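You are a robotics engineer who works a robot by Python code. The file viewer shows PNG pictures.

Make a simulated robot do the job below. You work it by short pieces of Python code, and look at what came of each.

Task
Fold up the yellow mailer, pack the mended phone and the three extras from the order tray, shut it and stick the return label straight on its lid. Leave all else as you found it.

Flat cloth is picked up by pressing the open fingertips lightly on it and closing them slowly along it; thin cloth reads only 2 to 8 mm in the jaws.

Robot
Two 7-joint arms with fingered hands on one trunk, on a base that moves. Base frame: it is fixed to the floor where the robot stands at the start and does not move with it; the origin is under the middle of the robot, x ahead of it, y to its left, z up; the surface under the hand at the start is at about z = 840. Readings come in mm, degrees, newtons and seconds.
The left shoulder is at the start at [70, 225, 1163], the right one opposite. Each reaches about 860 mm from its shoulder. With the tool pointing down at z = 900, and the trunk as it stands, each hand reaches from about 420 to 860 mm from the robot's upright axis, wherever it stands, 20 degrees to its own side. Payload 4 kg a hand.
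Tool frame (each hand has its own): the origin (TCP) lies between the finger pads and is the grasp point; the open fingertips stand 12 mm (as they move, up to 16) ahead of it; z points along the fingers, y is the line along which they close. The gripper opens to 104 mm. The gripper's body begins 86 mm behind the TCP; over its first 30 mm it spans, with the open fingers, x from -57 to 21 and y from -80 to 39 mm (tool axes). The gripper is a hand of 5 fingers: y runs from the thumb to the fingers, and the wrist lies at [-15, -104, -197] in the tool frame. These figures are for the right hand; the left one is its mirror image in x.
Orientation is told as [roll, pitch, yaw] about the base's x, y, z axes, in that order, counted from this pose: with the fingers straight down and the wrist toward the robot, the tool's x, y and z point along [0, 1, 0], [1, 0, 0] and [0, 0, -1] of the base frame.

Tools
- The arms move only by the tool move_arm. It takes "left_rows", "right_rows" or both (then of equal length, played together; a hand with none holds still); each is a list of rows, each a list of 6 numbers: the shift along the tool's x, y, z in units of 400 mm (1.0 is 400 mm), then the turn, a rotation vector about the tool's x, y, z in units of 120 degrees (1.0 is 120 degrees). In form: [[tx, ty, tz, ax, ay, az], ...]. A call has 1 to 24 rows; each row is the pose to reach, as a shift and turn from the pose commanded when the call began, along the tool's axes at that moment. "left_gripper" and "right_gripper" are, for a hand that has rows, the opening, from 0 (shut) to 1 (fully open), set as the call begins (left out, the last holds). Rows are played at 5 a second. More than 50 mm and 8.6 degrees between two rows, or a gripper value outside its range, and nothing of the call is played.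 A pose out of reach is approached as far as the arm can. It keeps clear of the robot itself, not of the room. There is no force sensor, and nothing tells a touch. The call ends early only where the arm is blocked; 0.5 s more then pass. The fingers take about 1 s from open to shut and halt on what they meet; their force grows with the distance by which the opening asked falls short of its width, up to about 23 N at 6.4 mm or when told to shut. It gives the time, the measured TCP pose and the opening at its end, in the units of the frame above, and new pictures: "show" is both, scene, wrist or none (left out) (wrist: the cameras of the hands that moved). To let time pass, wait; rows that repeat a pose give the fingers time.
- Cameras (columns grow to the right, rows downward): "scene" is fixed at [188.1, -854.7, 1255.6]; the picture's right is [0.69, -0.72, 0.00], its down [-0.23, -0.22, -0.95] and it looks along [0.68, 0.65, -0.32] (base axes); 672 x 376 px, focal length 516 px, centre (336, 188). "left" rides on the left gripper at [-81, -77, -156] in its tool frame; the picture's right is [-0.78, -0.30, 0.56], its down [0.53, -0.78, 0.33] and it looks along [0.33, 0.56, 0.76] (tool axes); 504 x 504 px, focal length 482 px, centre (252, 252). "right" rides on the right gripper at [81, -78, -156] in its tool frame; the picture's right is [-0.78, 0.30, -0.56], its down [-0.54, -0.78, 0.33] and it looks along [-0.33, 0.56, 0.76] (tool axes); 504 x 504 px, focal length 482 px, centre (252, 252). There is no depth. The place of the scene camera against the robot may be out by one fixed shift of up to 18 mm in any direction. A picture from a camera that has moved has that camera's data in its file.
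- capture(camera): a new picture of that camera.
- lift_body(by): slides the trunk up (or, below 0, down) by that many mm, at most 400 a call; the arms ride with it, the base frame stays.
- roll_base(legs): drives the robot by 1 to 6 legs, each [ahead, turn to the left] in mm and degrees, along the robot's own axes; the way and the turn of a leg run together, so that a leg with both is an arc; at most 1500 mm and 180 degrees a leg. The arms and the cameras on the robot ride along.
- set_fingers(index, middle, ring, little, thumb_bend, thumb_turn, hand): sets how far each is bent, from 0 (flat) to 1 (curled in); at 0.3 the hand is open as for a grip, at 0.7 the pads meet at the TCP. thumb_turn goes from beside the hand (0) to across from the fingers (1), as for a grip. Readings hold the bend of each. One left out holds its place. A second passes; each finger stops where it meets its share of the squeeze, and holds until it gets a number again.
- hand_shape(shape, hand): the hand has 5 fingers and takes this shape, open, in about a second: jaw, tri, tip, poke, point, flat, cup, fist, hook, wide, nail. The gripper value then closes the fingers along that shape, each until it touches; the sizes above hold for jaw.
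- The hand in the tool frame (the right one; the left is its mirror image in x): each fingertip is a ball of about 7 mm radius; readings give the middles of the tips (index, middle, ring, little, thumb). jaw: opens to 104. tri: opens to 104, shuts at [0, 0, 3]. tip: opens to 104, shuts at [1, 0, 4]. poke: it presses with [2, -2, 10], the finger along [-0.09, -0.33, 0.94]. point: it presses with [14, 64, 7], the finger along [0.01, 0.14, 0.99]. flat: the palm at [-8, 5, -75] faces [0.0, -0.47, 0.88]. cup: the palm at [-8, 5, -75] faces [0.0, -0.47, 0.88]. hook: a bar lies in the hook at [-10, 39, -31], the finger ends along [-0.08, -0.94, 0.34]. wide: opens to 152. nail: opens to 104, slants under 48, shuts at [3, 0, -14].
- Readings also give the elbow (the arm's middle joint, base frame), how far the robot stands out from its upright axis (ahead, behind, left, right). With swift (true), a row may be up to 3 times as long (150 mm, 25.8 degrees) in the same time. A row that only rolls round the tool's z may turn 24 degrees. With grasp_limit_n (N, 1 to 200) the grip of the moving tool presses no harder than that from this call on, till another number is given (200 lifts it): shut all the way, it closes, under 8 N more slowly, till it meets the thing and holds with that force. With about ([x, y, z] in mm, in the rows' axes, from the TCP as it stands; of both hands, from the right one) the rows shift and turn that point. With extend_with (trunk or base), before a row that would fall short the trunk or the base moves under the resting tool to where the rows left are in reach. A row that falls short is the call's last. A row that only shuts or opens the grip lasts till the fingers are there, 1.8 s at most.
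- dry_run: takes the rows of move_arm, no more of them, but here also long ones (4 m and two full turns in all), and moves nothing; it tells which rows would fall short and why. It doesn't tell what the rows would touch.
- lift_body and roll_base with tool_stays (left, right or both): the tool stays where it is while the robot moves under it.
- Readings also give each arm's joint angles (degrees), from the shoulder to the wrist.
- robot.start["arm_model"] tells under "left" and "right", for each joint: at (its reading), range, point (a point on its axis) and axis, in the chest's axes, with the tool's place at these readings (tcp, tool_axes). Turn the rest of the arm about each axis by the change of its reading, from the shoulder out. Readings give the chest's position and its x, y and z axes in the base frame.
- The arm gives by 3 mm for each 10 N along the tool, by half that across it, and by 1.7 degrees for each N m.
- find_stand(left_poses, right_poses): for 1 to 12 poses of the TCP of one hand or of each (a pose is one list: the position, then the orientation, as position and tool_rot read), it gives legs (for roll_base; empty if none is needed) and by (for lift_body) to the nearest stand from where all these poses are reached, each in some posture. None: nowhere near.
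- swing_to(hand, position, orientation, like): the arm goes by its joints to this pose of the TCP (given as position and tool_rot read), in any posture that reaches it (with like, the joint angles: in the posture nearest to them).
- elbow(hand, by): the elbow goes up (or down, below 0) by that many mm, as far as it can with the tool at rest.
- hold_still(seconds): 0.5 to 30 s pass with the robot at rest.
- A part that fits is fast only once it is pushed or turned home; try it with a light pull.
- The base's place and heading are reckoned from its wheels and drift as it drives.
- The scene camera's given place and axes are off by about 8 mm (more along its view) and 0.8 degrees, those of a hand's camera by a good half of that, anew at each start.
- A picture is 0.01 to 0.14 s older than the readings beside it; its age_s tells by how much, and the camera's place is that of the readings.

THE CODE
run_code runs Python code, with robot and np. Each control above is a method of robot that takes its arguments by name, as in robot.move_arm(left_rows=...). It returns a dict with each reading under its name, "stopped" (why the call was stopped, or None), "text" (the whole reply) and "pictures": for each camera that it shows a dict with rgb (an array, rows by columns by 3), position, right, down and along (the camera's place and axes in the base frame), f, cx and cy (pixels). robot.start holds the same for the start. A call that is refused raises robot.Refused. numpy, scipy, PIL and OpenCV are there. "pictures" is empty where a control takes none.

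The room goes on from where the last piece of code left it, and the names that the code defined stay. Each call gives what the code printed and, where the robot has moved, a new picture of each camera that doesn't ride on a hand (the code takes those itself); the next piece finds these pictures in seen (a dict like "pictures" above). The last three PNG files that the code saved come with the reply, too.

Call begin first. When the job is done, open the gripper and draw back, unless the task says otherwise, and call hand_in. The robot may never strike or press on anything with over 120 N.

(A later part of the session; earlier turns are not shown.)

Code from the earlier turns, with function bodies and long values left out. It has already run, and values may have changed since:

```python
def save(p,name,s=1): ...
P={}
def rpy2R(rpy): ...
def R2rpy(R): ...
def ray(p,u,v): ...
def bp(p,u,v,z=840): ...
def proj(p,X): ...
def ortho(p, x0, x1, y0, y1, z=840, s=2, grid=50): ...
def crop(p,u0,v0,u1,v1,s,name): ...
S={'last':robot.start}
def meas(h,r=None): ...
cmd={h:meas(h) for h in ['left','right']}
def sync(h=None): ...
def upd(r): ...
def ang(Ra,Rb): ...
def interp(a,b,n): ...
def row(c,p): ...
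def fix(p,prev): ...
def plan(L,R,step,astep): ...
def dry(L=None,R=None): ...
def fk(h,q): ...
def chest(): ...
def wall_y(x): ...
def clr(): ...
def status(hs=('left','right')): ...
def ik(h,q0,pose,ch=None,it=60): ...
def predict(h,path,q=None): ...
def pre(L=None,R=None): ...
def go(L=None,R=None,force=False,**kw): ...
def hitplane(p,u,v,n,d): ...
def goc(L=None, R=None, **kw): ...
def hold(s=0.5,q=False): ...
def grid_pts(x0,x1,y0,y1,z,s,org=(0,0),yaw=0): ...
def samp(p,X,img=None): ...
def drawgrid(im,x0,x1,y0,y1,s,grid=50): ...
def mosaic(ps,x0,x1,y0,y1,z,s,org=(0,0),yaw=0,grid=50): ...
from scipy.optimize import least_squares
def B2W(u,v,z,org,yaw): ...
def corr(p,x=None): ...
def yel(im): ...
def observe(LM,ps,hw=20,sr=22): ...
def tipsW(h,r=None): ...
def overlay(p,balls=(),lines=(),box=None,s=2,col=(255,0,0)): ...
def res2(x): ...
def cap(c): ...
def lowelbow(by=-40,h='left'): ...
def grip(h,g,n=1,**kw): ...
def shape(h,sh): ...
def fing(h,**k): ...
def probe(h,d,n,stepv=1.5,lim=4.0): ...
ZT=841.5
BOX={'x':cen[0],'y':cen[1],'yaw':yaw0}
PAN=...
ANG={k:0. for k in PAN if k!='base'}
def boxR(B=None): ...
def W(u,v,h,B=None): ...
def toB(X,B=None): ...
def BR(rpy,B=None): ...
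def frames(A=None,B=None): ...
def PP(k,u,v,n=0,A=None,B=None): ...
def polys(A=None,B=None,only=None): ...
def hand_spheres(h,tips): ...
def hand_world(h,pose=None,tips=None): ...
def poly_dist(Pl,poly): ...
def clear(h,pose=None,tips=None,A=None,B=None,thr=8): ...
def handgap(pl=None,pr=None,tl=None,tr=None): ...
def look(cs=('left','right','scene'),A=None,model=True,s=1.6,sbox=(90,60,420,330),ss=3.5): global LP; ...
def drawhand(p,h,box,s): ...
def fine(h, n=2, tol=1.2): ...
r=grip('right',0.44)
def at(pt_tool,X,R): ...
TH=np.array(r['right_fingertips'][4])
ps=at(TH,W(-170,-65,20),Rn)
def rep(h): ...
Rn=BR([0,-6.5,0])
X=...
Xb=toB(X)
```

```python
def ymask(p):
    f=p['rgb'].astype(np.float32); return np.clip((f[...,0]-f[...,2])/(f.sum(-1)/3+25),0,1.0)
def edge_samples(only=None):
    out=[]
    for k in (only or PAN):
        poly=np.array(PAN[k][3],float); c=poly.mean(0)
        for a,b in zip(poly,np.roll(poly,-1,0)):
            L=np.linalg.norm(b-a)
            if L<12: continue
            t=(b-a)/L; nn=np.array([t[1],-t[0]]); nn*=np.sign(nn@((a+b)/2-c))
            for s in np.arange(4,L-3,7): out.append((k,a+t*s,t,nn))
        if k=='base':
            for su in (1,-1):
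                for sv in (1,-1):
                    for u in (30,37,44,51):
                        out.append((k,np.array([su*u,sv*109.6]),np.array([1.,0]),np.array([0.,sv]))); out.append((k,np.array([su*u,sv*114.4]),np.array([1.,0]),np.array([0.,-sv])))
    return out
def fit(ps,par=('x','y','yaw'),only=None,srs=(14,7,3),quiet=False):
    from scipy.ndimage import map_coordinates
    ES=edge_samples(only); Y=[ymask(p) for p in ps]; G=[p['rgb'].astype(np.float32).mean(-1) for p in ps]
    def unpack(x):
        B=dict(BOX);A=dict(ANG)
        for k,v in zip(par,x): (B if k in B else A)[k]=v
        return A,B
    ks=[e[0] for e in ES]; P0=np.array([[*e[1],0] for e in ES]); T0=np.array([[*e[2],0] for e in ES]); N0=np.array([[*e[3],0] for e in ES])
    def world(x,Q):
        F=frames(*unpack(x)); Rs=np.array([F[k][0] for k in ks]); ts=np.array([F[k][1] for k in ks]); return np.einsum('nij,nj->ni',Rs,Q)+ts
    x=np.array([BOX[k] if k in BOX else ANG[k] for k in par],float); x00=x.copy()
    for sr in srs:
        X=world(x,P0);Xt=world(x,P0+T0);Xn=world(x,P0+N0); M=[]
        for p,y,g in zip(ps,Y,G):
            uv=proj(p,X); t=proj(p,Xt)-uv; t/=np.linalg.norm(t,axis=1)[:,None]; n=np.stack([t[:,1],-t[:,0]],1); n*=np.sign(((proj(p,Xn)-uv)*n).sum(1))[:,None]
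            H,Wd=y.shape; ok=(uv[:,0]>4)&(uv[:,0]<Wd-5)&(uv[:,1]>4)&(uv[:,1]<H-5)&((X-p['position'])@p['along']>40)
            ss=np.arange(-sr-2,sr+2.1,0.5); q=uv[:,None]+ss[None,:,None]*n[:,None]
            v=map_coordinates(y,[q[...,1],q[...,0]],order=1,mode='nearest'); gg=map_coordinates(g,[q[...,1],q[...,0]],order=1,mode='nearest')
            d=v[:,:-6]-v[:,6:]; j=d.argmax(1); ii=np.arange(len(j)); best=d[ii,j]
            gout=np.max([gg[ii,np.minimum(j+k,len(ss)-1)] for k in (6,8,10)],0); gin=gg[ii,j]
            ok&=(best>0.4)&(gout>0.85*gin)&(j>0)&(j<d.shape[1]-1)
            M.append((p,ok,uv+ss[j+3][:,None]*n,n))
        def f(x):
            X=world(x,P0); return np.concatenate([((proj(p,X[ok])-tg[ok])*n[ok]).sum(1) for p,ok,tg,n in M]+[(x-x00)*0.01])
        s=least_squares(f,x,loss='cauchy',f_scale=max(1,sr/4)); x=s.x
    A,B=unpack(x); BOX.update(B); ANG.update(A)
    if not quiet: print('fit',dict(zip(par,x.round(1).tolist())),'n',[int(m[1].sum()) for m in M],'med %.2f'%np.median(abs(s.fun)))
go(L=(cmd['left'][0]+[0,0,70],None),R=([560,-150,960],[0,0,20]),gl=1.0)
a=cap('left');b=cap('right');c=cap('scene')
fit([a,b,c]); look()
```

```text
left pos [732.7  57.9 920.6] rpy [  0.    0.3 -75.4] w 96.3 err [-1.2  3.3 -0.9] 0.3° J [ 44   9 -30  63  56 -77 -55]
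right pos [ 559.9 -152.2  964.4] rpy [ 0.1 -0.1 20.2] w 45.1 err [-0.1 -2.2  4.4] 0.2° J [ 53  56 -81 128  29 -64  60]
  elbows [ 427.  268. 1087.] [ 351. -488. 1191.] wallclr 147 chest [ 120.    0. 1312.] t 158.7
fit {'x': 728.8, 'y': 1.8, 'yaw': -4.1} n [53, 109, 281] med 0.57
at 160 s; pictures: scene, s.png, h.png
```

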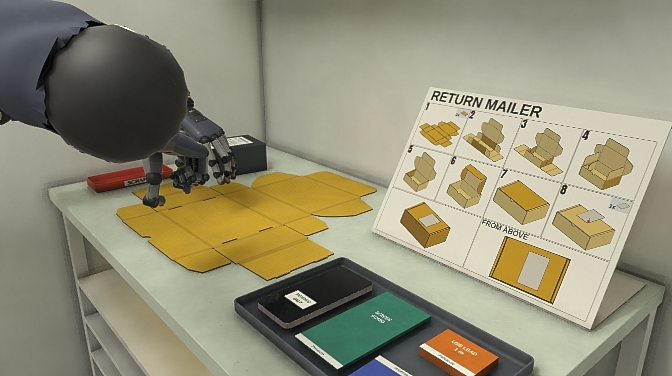

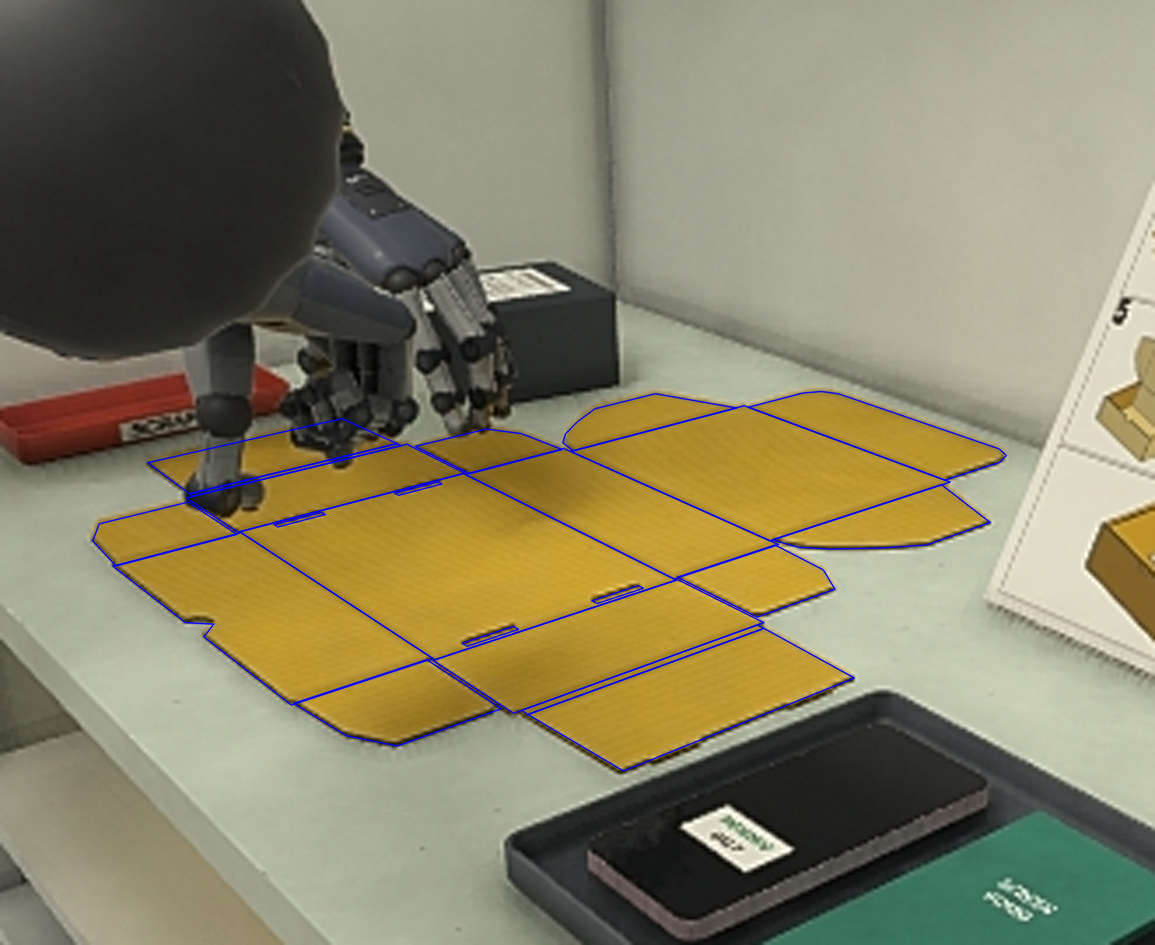

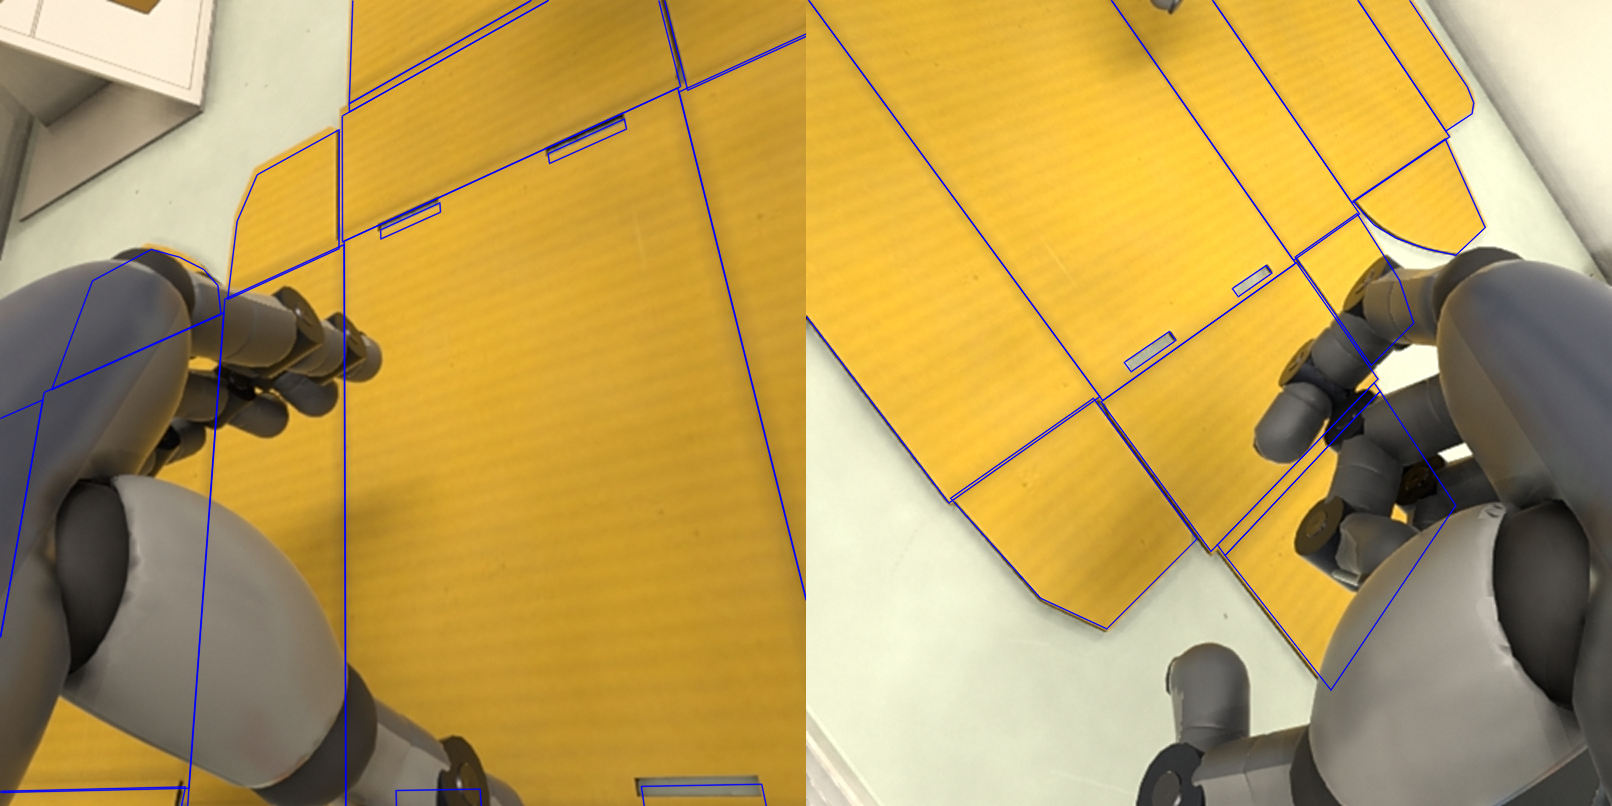

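```python
TAB={'x':0.,'y':0.,'yaw':-5.45}
pts=[bp(corr(P['left']),465/2,845/2,ZT),bp(corr(P['left']),1005/2,612/2,ZT),bp(LP['right'],0,708/1.6,ZT),bp(LP['right'],99/1.6,503,ZT)]
print([toB(q,TAB).round(1) for q in pts], toB(W(0,0,0),TAB))
go(L=[(W(5,45,60),BR([0,0,-70])),(W(5,45,20),None)]); 
probe('left',[0,0,-1],9,stepv=2,lim=5)
rep('left')
d=boxR(TAB)@[-45,0,0]
go(L=(cmd['left'][0]+d,None),step=6); rep('left')
look(('right','scene'))
```

```text
[array([501.3, 377.7,  -2. ]), array([504.6, 149.7,  -2. ]), array([505.2, -74.9,  -2. ]), array([ 510.4, -116.3,   -2. ])] [725.36387927  71.02548889   0.        ]
left pos [734.8  49.5 862.6] rpy [ -0.2   0.3 -74.4] w 96.3 err [-2.3  3.2 -0.9] 0.4° J [ 43   6 -30  53  56 -70 -61]
  elbows [ 428.  252. 1081.] [ 351. -487. 1193.] wallclr 163 chest [ 120.    0. 1311.] t 162.9
cmd [737.1  46.3 861.5] meas [735.7  49.4 860.6] lag -0.9 rpy [-0.1, 0.3, -74.4] tipz [857.6 856.3 859.3 878.5 860.3]
cmd [737.1  46.3 859.5] meas [736.5  49.6 858.6] lag -0.9 rpy [-0.1, 0.3, -74.4] tipz [855.6 854.3 857.3 876.5 858.3]
cmd [737.1  46.3 857.5] meas [735.   49.5 856.7] lag -0.8 rpy [-0.2, 0.3, -74.4] tipz [853.7 852.3 855.4 874.6 856.4]
cmd [737.1  46.3 855.5] meas [735.8  47.  856.3] lag 0.8 rpy [-0.1, 0.2, -74.4] tipz [853.4 852.1 855.1 874.3 855.9]
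cmd [737.1  46.3 853.5] meas [735.8  48.7 854.2] lag 0.7 rpy [-0.1, 0.0, -74.4] tipz [851.5 851.1 853.3 872.4 853.6]
cmd [737.1  46.3 851.5] meas [736.2  49.4 853. ] lag 1.5 rpy [0.1, -0.4, -74.6] tipz [850.7 851.1 852.6 871.8 852. ]
cmd [737.1  46.3 849.5] meas [736.4  48.9 853.3] lag 3.8 rpy [0.1, -0.5, -74.5] tipz [851.1 848.7 853.  872.2 852.2]
cmd [737.1  46.3 847.5] meas [736.   47.6 853.7] lag 6.2 rpy [0.3, -1.0, -74.4] tipz [852.  852.1 854.  873.2 852.1]
left tips box [[18.7, -11.6, 8.5], [-16.4, 102.4, 8.6]] tool [-5.6, 59.4, 2.7] [-0.1, -59.8, 0.6] lag [-1.1  1.3  6.2]
left pos [695.3  49.7 853.2] rpy [  0.4  -1.2 -73.8] w 93.5 err [ 3.  -0.9  5.7] 1.3° J [ 34  10 -30  66  54 -69 -56]
  elbows [ 387.  269. 1051.] [ 352. -490. 1193.] wallclr 149 chest [ 120.    0. 1312.] t 169.7
left tips box [[-21.5, -12.3, 8.2], [-56.7, 96.7, 6.6]] tool [-5.6, 59.4, 2.7] [-0.7, -55.1, 1.9] lag [ 3.  -0.9  5.7]
at 170 s; pictures: scene, s.png, h.png
```

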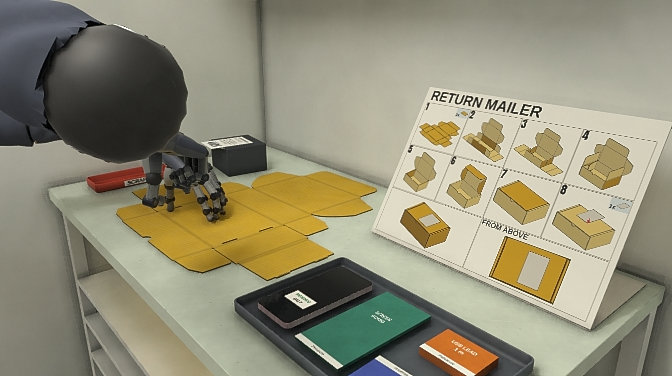

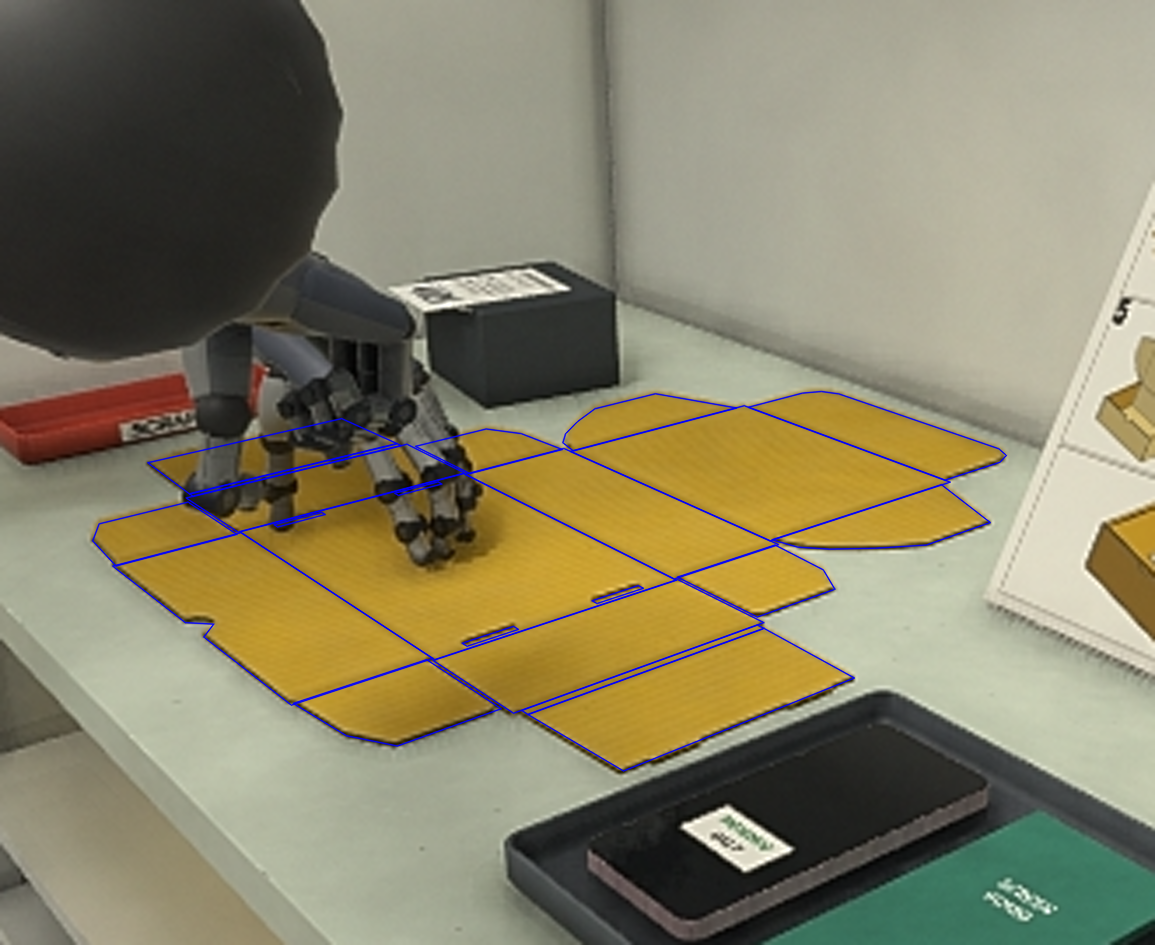

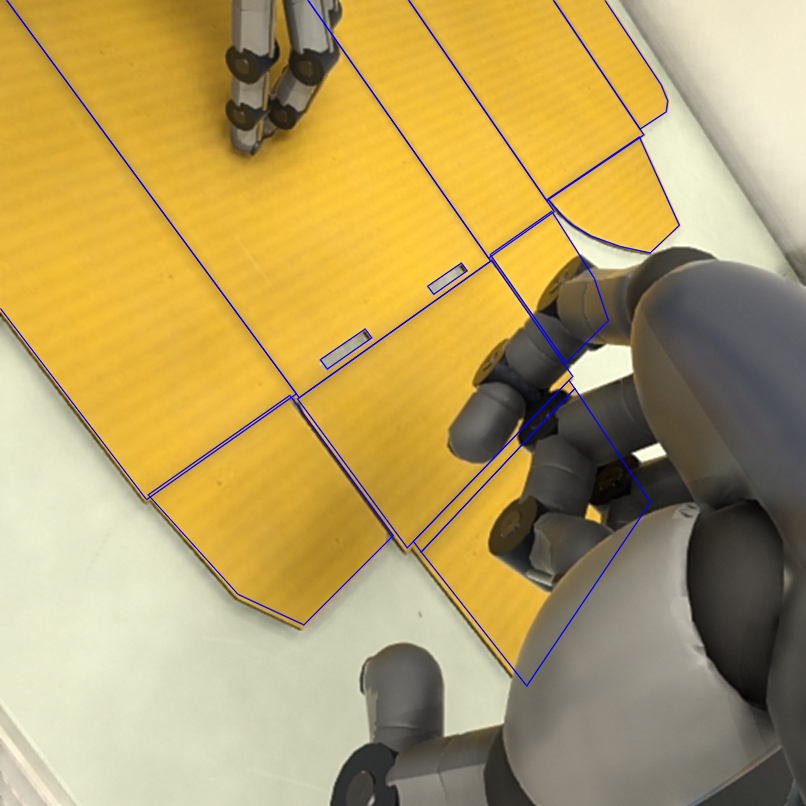

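```python
go(L=(cmd['left'][0]+[0,0,45],None))
r=shape('left','wide'); print(r['left_fingertips'],r['left_bend'])
ps=(W(15,22,6),BR([0,0,-80])); pre(L=[(W(15,22,40),ps[1]),ps])
go(L=[(W(15,22,40),ps[1]),ps])
probe('left',[0,0,-1],10,stepv=2.5,lim=4)
rep('left'); print(S['last']['left_fingertips'])
look(('right','scene'),model=False)
```

```text
left pos [690.2  52.7 889.3] rpy [  0.    0.1 -74.1] w 95.0 err [-2.1  2.1 -3.2] 0.1° J [ 35  11 -30  73  54 -75 -51]
  elbows [ 393.  281. 1055.] [ 354. -491. 1194.] wallclr 137 chest [1.200e+02 1.000e+00 1.312e+03] t 172.8
[[-6.3, 82.1, -13.7], [10.9, 82.7, -12.6], [28.1, 81.5, -15.3], [45.1, 75.0, -33.6], [0.2, -83.1, -14.1]] [0.15, 0.17, 0.15, 0.03, 0.0, 1.0]
pred left J [ 51.  -1. -31.  32.  60. -68. -77.] maxerr 0.1 elbow [ 458.  210. 1118.] minwallclr 161
left pos [744.7  28.  849.5] rpy [ -0.1  -0.1 -84.4] w 151.5 err [-0.7  5.3  0. ] 0.3° J [ 51   0 -31  33  60 -69 -78]
  elbows [ 459.  212. 1117.] [ 353. -492. 1192.] wallclr 200 chest [1.200e+02 1.000e+00 1.312e+03] t 174.9
cmd [745.4  22.7 847. ] meas [744.3  27.5 846.4] lag -0.6 rpy [-0.2, 0.0, -84.4] tipz [860.1 859.3 862.9 884.2 861.5]
cmd [745.4  22.7 844.5] meas [743.5  26.1 842.9] lag -1.6 rpy [-0.1, 0.0, -84.3] tipz [856.6 855.8 859.5 880.8 858. ]
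cmd [745.4  22.7 842. ] meas [746.7  26.  841.2] lag -0.8 rpy [-0.1, 0.0, -84.3] tipz [854.9 854.1 857.8 879.1 856.3]
cmd [745.4  22.7 839.5] meas [745.2  25.8 838.7] lag -0.8 rpy [-0.2, 0.0, -84.3] tipz [852.4 851.6 855.2 876.5 853.8]
cmd [745.4  22.7 837. ] meas [744.7  25.  836. ] lag -1.0 rpy [-0.1, 0.0, -84.3] tipz [849.7 848.9 852.6 873.9 851.1]
cmd [745.4  22.7 834.5] meas [747.2  24.5 835.8] lag 1.3 rpy [0.0, -0.3, -84.3] tipz [849.9 850.1 852.8 874.2 850.5]
cmd [745.4  22.7 832. ] meas [746.4  24.6 835.1] lag 3.1 rpy [0.1, -0.4, -84.1] tipz [849.4 849.6 852.3 873.7 849.6]
cmd [745.4  22.7 829.5] meas [745.9  23.4 835.6] lag 6.1 rpy [0.2, -0.9, -84.2] tipz [850.6 850.9 853.6 875.  850.6]
left tips box [[23.3, -59.0, 7.1], [1.0, 105.7, 7.1]] tool [-6.3, 82.1, -13.7] [0.1, -83.9, -16.3] lag [0.5 0.7 6.1]
[[-6.3, 82.1, -13.7], [11.1, 84.4, -13.9], [28.2, 84.7, -16.6], [45.3, 77.5, -38.0], [0.1, -83.9, -16.3]]
at 179 s; pictures: scene, s.png, h.png
```

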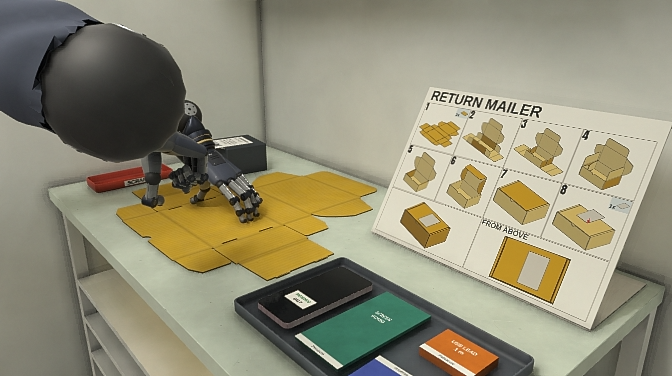

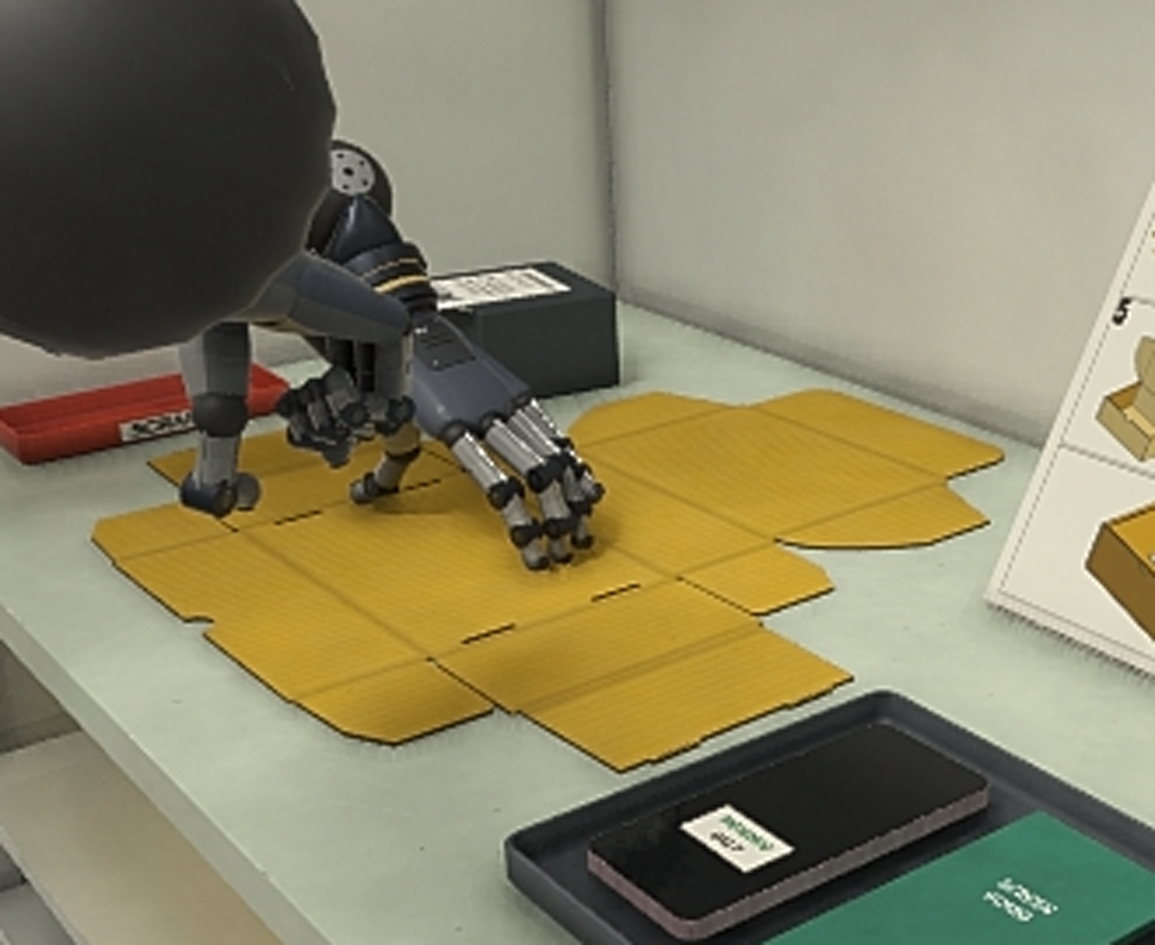

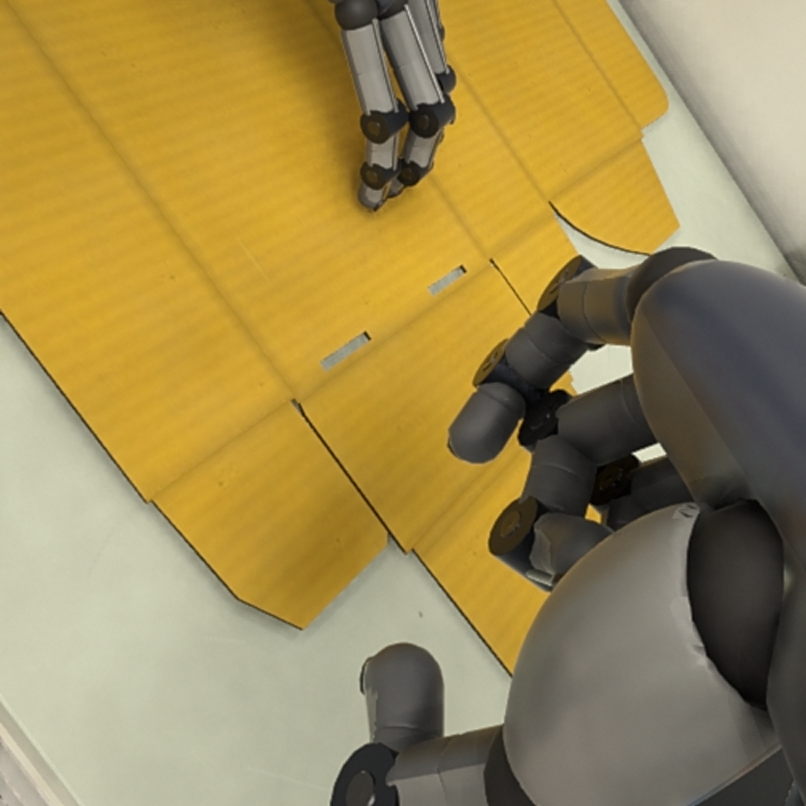

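```python
go(L=(cmd['left'][0]+[0,0,2]+boxR(TAB)@[-20,0,0],None),step=4); rep('left')
b=cap('right');c=cap('scene'); fit([b,c],srs=(25,14,7,3)); look(('right','scene'))
```

```text
left pos [726.6  24.9 836.3] rpy [  0.3  -0.9 -83.9] w 151.5 err [1.1 0.3 4.8] 1.0° J [ 47   4 -38  40  66 -66 -74]
  elbows [ 442.  233. 1101.] [ 351. -487. 1192.] wallclr 181 chest [ 1.180e+02 -1.000e+00  1.312e+03] t 180.9
left tips box [[4.4, -58.8, 7.8], [-19.9, 106.1, 6.8]] tool [-6.3, 82.1, -13.7] [-0.9, -84.5, -15.3] lag [1.1 0.3 4.8]
fit {'x': 725.7, 'y': 1.0, 'yaw': -4.0} n [111, 267] med 0.53
at 181 s; pictures: scene, s.png, h.png
```

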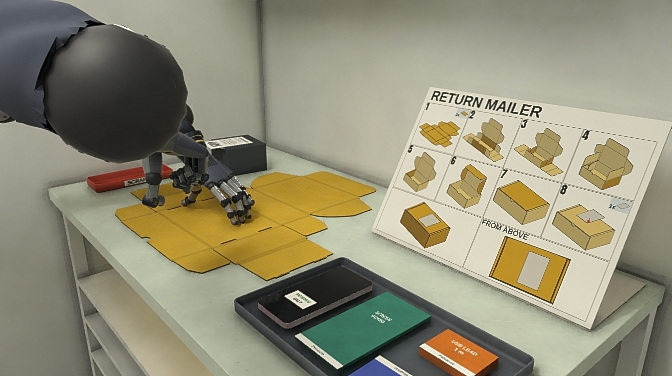

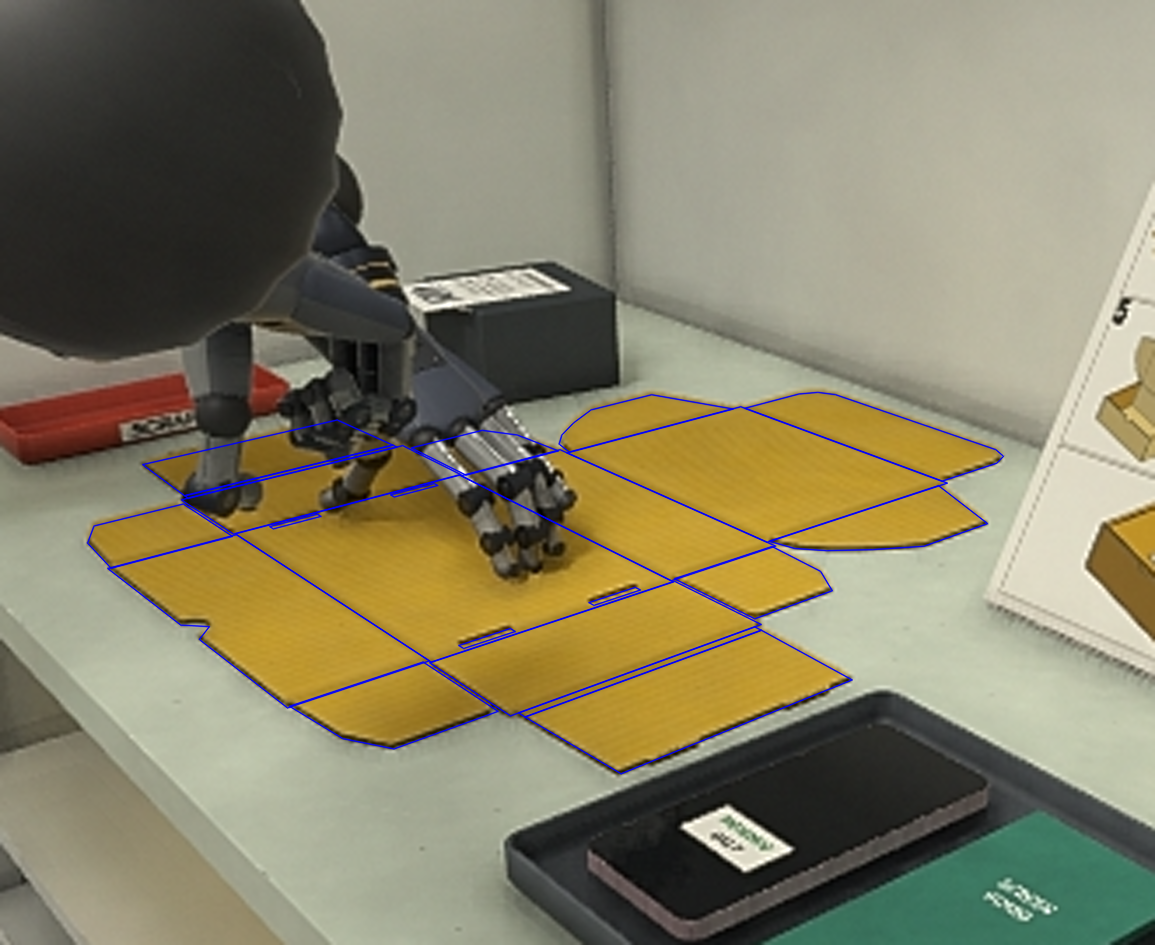

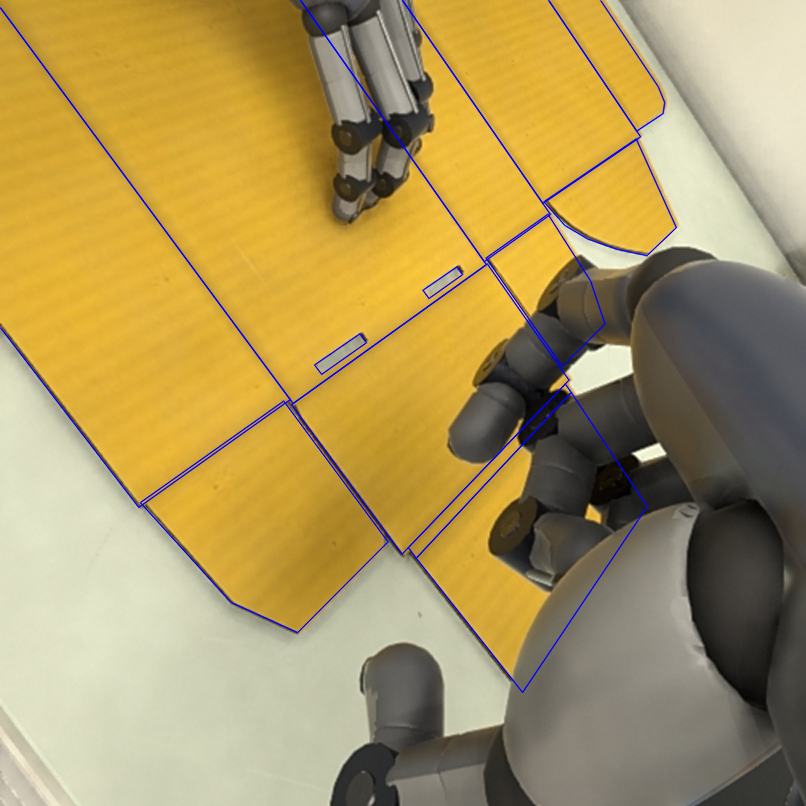

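```python
go(L=(cmd['left'][0]+[-30,20,70],BR([0,0,-45])))
r=shape('left','flat'); FLT=np.array(r['left_fingertips']); print(FLT)
Rf=BR([0,-10,-35]); ps=at(FLT[1],W(20,0,16),Rf); print((ps[0]+FLT@Rf.T)[:,2],clear('left',ps,thr=25)); pre(L=[at(FLT[1],W(20,0,50),Rf),ps])
go(L=[at(FLT[1],W(20,0,50),Rf),ps])
probe('left',[0,0,-1],8,stepv=2.5,lim=3)
print(S['last']['left_fingertips'])
go(L=(cmd['left'][0]+boxR(TAB)@[-30,0,0],None),step=5); rep('left')
BOX['x']-=15; b=cap('right');c=cap('scene'); fit([b,c],srs=(25,14,7,3)); look(('right','scene'))
```

```text
left pos [694.5  46.4 900.3] rpy [ -0.1  -0.2 -48.9] w 151.8 err [-1.   1.8 -1.2] 0.2° J [ 32  15 -36  84  40 -66 -16]
  elbows [ 378.  296. 1050.] [ 351. -487. 1192.] wallclr 123 chest [ 118.   -0. 1312.] t 182.5
[[-11.7  96.2 -24. ]
 [ 11.1 104.5 -19.1]
 [ 32.4  96.5 -22.9]
 [ 54.1  75.  -35.6]
 [-53.9  49.1 -45.2]]
[862.88427812 859.5        861.85308404 870.62670668 875.58337331] {'base': ('m3', 8.0), 'table': ('m3', 11.0)}
pred left J [ 16.  17. -34.  87.  30. -45. -11.] maxerr 0.0 elbow [ 295.  306. 1008.] minwallclr 116
left pos [658.2  54.4 820.6] rpy [  0.2  -9.8 -39. ] w 96.0 err [-3.   0.8 -1.9] 0.3° J [ 16  16 -34  87  30 -45 -11]
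  elbows [ 295.  311. 1009.] [ 350. -488. 1191.] wallclr 116 chest [ 1.20e+02 -1.00e+00  1.31e+03] t 184.9
cmd [661.2  53.6 820. ] meas [660.4  54.2 818.7] lag -1.3 rpy [0.2, -9.8, -39.0] tipz [858.7 856.1 858.9 867.7 874.7]
cmd [661.2  53.6 817.5] meas [659.9  55.1 815.5] lag -2.0 rpy [0.2, -9.8, -39.0] tipz [855.5 852.9 855.7 864.5 871.5]
cmd [661.2  53.6 815. ] meas [660.8  55.7 812.6] lag -2.4 rpy [0.2, -9.8, -39.0] tipz [852.6 850.  852.8 861.6 868.6]
cmd [661.2  53.6 812.5] meas [660.3  54.9 810.9] lag -1.6 rpy [0.2, -9.9, -39.0] tipz [851.  849.2 851.2 860.  867. ]
cmd [661.2  53.6 810. ] meas [659.6  54.2 809.5] lag -0.5 rpy [0.1, -10.1, -39.0] tipz [850.  849.5 850.1 858.7 865.8]
cmd [661.2  53.6 807.5] meas [659.2  55.9 807.7] lag 0.2 rpy [0.3, -10.4, -39.0] tipz [849.4 848.6 849.2 857.5 864.1]
cmd [661.2  53.6 805. ] meas [661.4  55.3 806.8] lag 1.8 rpy [0.0, -10.9, -38.9] tipz [849.7 848.1 849.2 856.9 863.8]
[[-11.6, 96.2, -25.2], [9.2, 106.8, -21.5], [32.8, 98.3, -24.2], [55.5, 77.0, -36.2], [-41.3, 56.5, -47.2]]
left pos [632.   57.4 807. ] rpy [ -0.2 -11.1 -38.6] w 96.0 err [0.6 1.  2. ] 1.2° J [ 11  18 -33  90  28 -42 -10]
  elbows [ 265.  316. 1002.] [ 354. -488. 1195.] wallclr 115 chest [ 120.   -0. 1312.] t 190.8
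left tips box [[-30.3, -10.6, 6.8], [-82.6, -10.4, 20.8]] tool [-11.6, 96.2, -25.2] [-41.3, 56.5, -47.2] lag [0.6 1.  2. ]
fit {'x': 715.6, 'y': 2.1, 'yaw': -4.0} n [107, 288] med 0.53
at 191 s; pictures: scene, s.png, h.png
```

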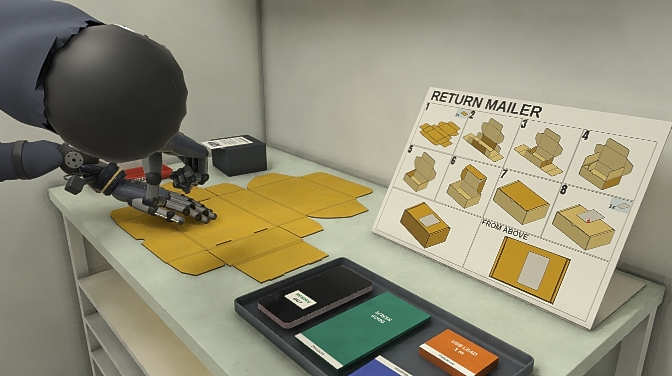

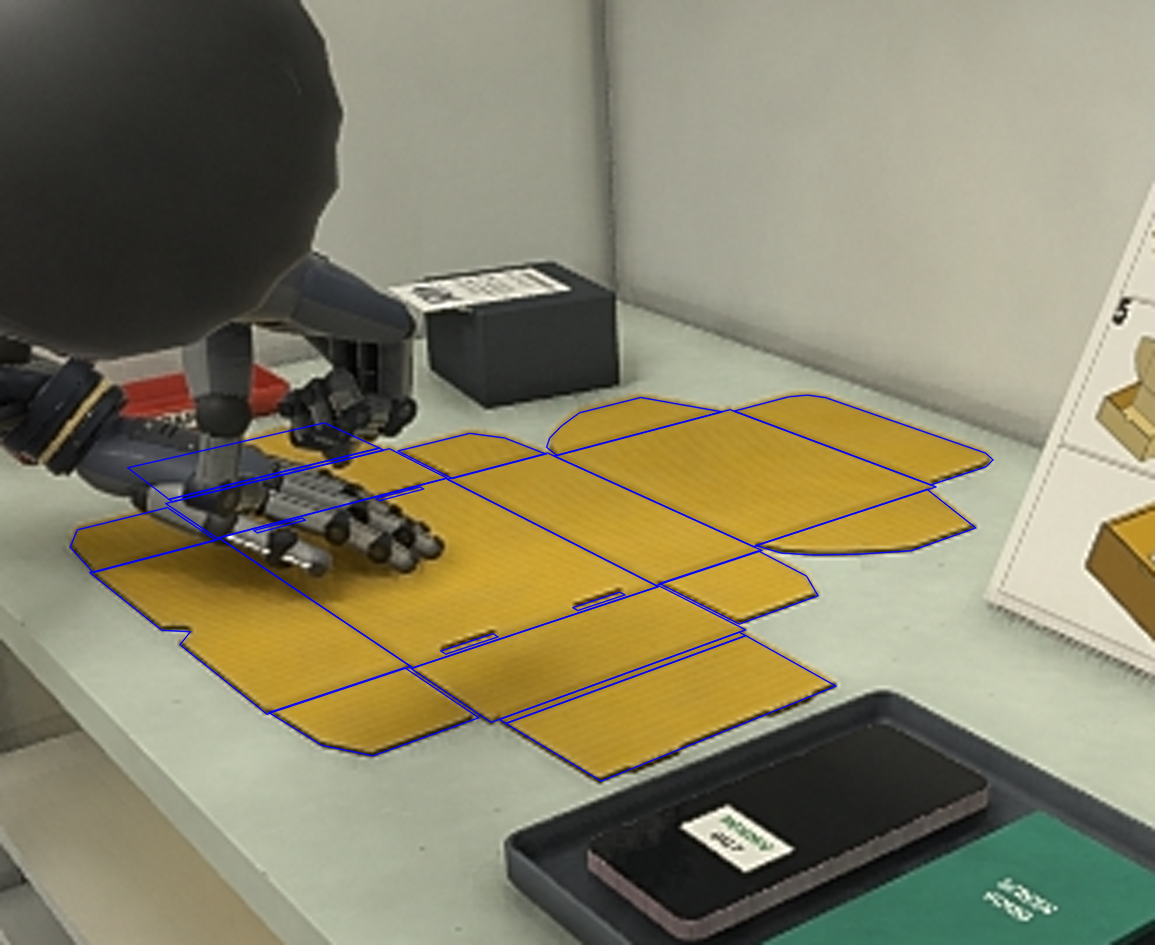

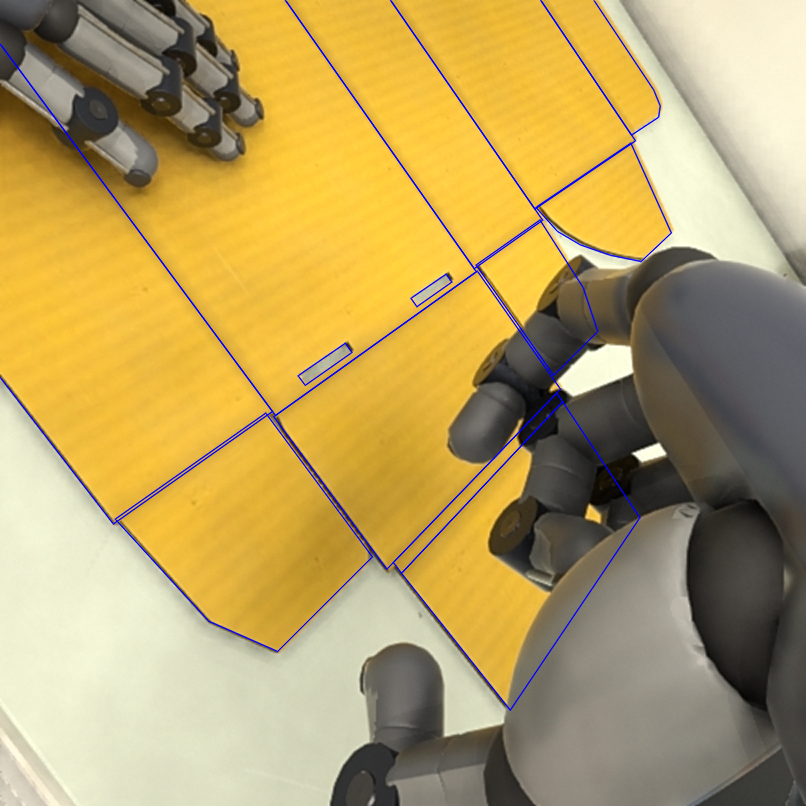

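```python
go(L=(cmd['left'][0]+[0,20,110],BR([0,0,-25])))
shape('left','point'); shape('right','point')
IL=np.array(S['last']['left_fingertips'][0]); IR=np.array(S['last']['right_fingertips'][0]); print(IL,IR)
RL=BR([0,8,-15]); RR=BR([0,8,15])
Lp=[at(IL,W(92,228,70),RL),at(IL,W(92,228,14),RL)]; Rp=[at(IR,W(92,-228,70),RR),at(IR,W(92,-228,14),RR)]
pre(L=Lp,R=Rp)
for h,ps in (('left',Lp[1]),('right',Rp[1])):
    C,r_,nm=hand_world(h,ps); Cb=toB(C); low=Cb[:,2]-r_<40; print(h,'v extent low',(abs(Cb[low,1])+r_[low]).max(),clear(h,ps,thr=20))
go(L=Lp,R=Rp); rep('left'); rep('right')
```

```text
left pos [631.   77.9 915.3] rpy [  0.    0.2 -29. ] w 96.0 err [-0.4  1.5  0.3] 0.2° J [ 17  16 -29 106  20 -76   6]
  elbows [ 303.  302. 1011.] [ 354. -488. 1195.] wallclr 124 chest [ 121.   -0. 1311.] t 192.2
[-14.7  62.    0. ] [13.9 65.9 -2.4]
pred left J [ 37.  20. -20.  63.  33. -66. -12.] maxerr 0.0 elbow [ 394.  329. 1072.] minwallclr 78
pred right J [ 58.  43. -81.  76.  54. -46.  32.] maxerr 0.0 elbow [ 407. -437. 1178.] 
left v extent low 239.14551929975198 {'inL': ('i3', 16.5), 'table': ('i3', 9.0)}
right v extent low 237.30854502111652 {'inR': ('i3', 16.5), 'table': ('i3', 9.0)}
left pos [769.8 258.5 863.2] rpy [  0.    8.  -19.3] w 95.8 err [-0.4  1.6 -2.9] 0.3° J [ 37  20 -20  62  34 -65 -13]
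right pos [ 728.3 -255.4  869.4] rpy [ 0.1  8.2 11.4] w 96.1 err [-1.3  2.6  5.1] 0.5° J [ 59  43 -82  77  55 -46  32]
  elbows [ 394.  331. 1073.] [ 407. -436. 1182.] wallclr 87 chest [ 1.210e+02 -1.000e+00  1.311e+03] t 197.8
left tips box [[91.4, 229.3, 11.1], [64.7, 233.5, 41.4]] tool [-14.7, 62.0, 0.0] [-17.6, 31.2, -26.3] lag [-0.4  1.6 -2.9]
right tips box [[85.9, -225.9, 17.5], [58.7, -230.3, 48.2]] tool [14.3, 61.8, -0.4] [17.3, 30.3, -26.9] lag [-1.3  2.6  5.1]
at 198 s; pictures: scene
```

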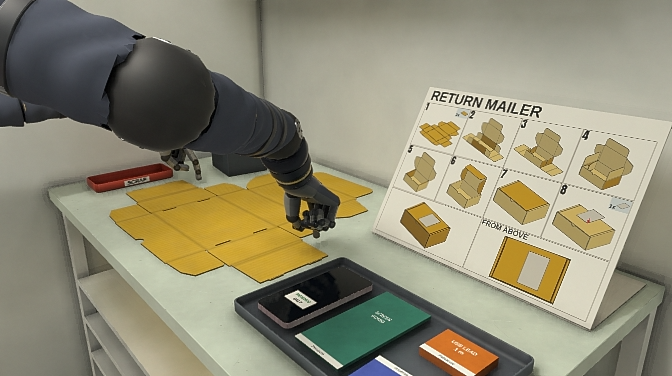

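```python
def touch(h,k,ztip,over=2.0,maxn=14):
    # lower until fingertip k stands at ztip, then overdrive
    for i in range(maxn):
        gap=tipsW(h)[k,2]-ztip
        if gap<0.8: break
        z0=meas(h)[0][2]; d=min(max(gap*0.6,1.2),5); go(**{h[0].upper():(cmd[h][0]-[0,0,d],None)},quiet=True,force=True)
        if meas(h)[0][2]-cmd[h][0][2]>5.5: print('early contact'); break
    go(**{h[0].upper():(cmd[h][0]-[0,0,over],None)},quiet=True,force=True); rep(h)
fine('left'); fine('right')
touch('left',0,ZT+7,1.5); touch('right',0,ZT+7,1.5)
d=boxR(TAB)@[-45,0,0]
go(L=(cmd['left'][0]+d,None),R=(cmd['right'][0]+d,None),step=6); rep('left'); rep('right')
BOX['x']-=28; BOX['y']+=3; fit([cap('left'),cap('right'),cap('scene')],srs=(25,14,7,3)); look()
```

```text
left tips box [[90.2, 228.8, 3.8], [63.5, 232.9, 34.0]] tool [-14.7, 62.0, 0.0] [-17.6, 31.2, -26.3] lag [-1.9  0.8  1.5]
right tips box [[89.8, -231.3, 2.5], [60.9, -235.6, 34.1]] tool [13.8, 63.6, 0.3] [17.3, 30.3, -26.9] lag [ 0.4 -2.8 -1.5]
left pos [725.2 262.1 855.6] rpy [  0.    7.9 -18.7] w 0.0 err [-0.2  0.9  1.3] 0.3° J [ 28  24 -19  75  34 -67  -9]
right pos [ 685.8 -255.9  855.1] rpy [ 0.1  8.1 11. ] w 96.1 err [ 1.  -2.2 -1.7] 0.1° J [ 54  48 -81  86  48 -46  39]
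  elbows [ 350.  352. 1048.] [ 382. -457. 1176.] wallclr 70 chest [ 1.210e+02 -1.000e+00  1.311e+03] t 207.2
left tips box [[48.5, 231.1, 3.0], [20.2, 234.3, 33.9]] tool [-13.5, 63.3, 0.4] [-17.6, 31.2, -26.3] lag [-0.2  0.9  1.3]
right tips box [[44.9, -229.6, 2.9], [16.5, -234.0, 34.0]] tool [14.1, 62.9, -0.1] [17.3, 30.3, -26.9] lag [ 1.  -2.2 -1.7]
fit {'x': 683.5, 'y': 6.8, 'yaw': -4.7} n [28, 28, 257] med 0.49
at 207 s; pictures: scene, s.png, h.png
```

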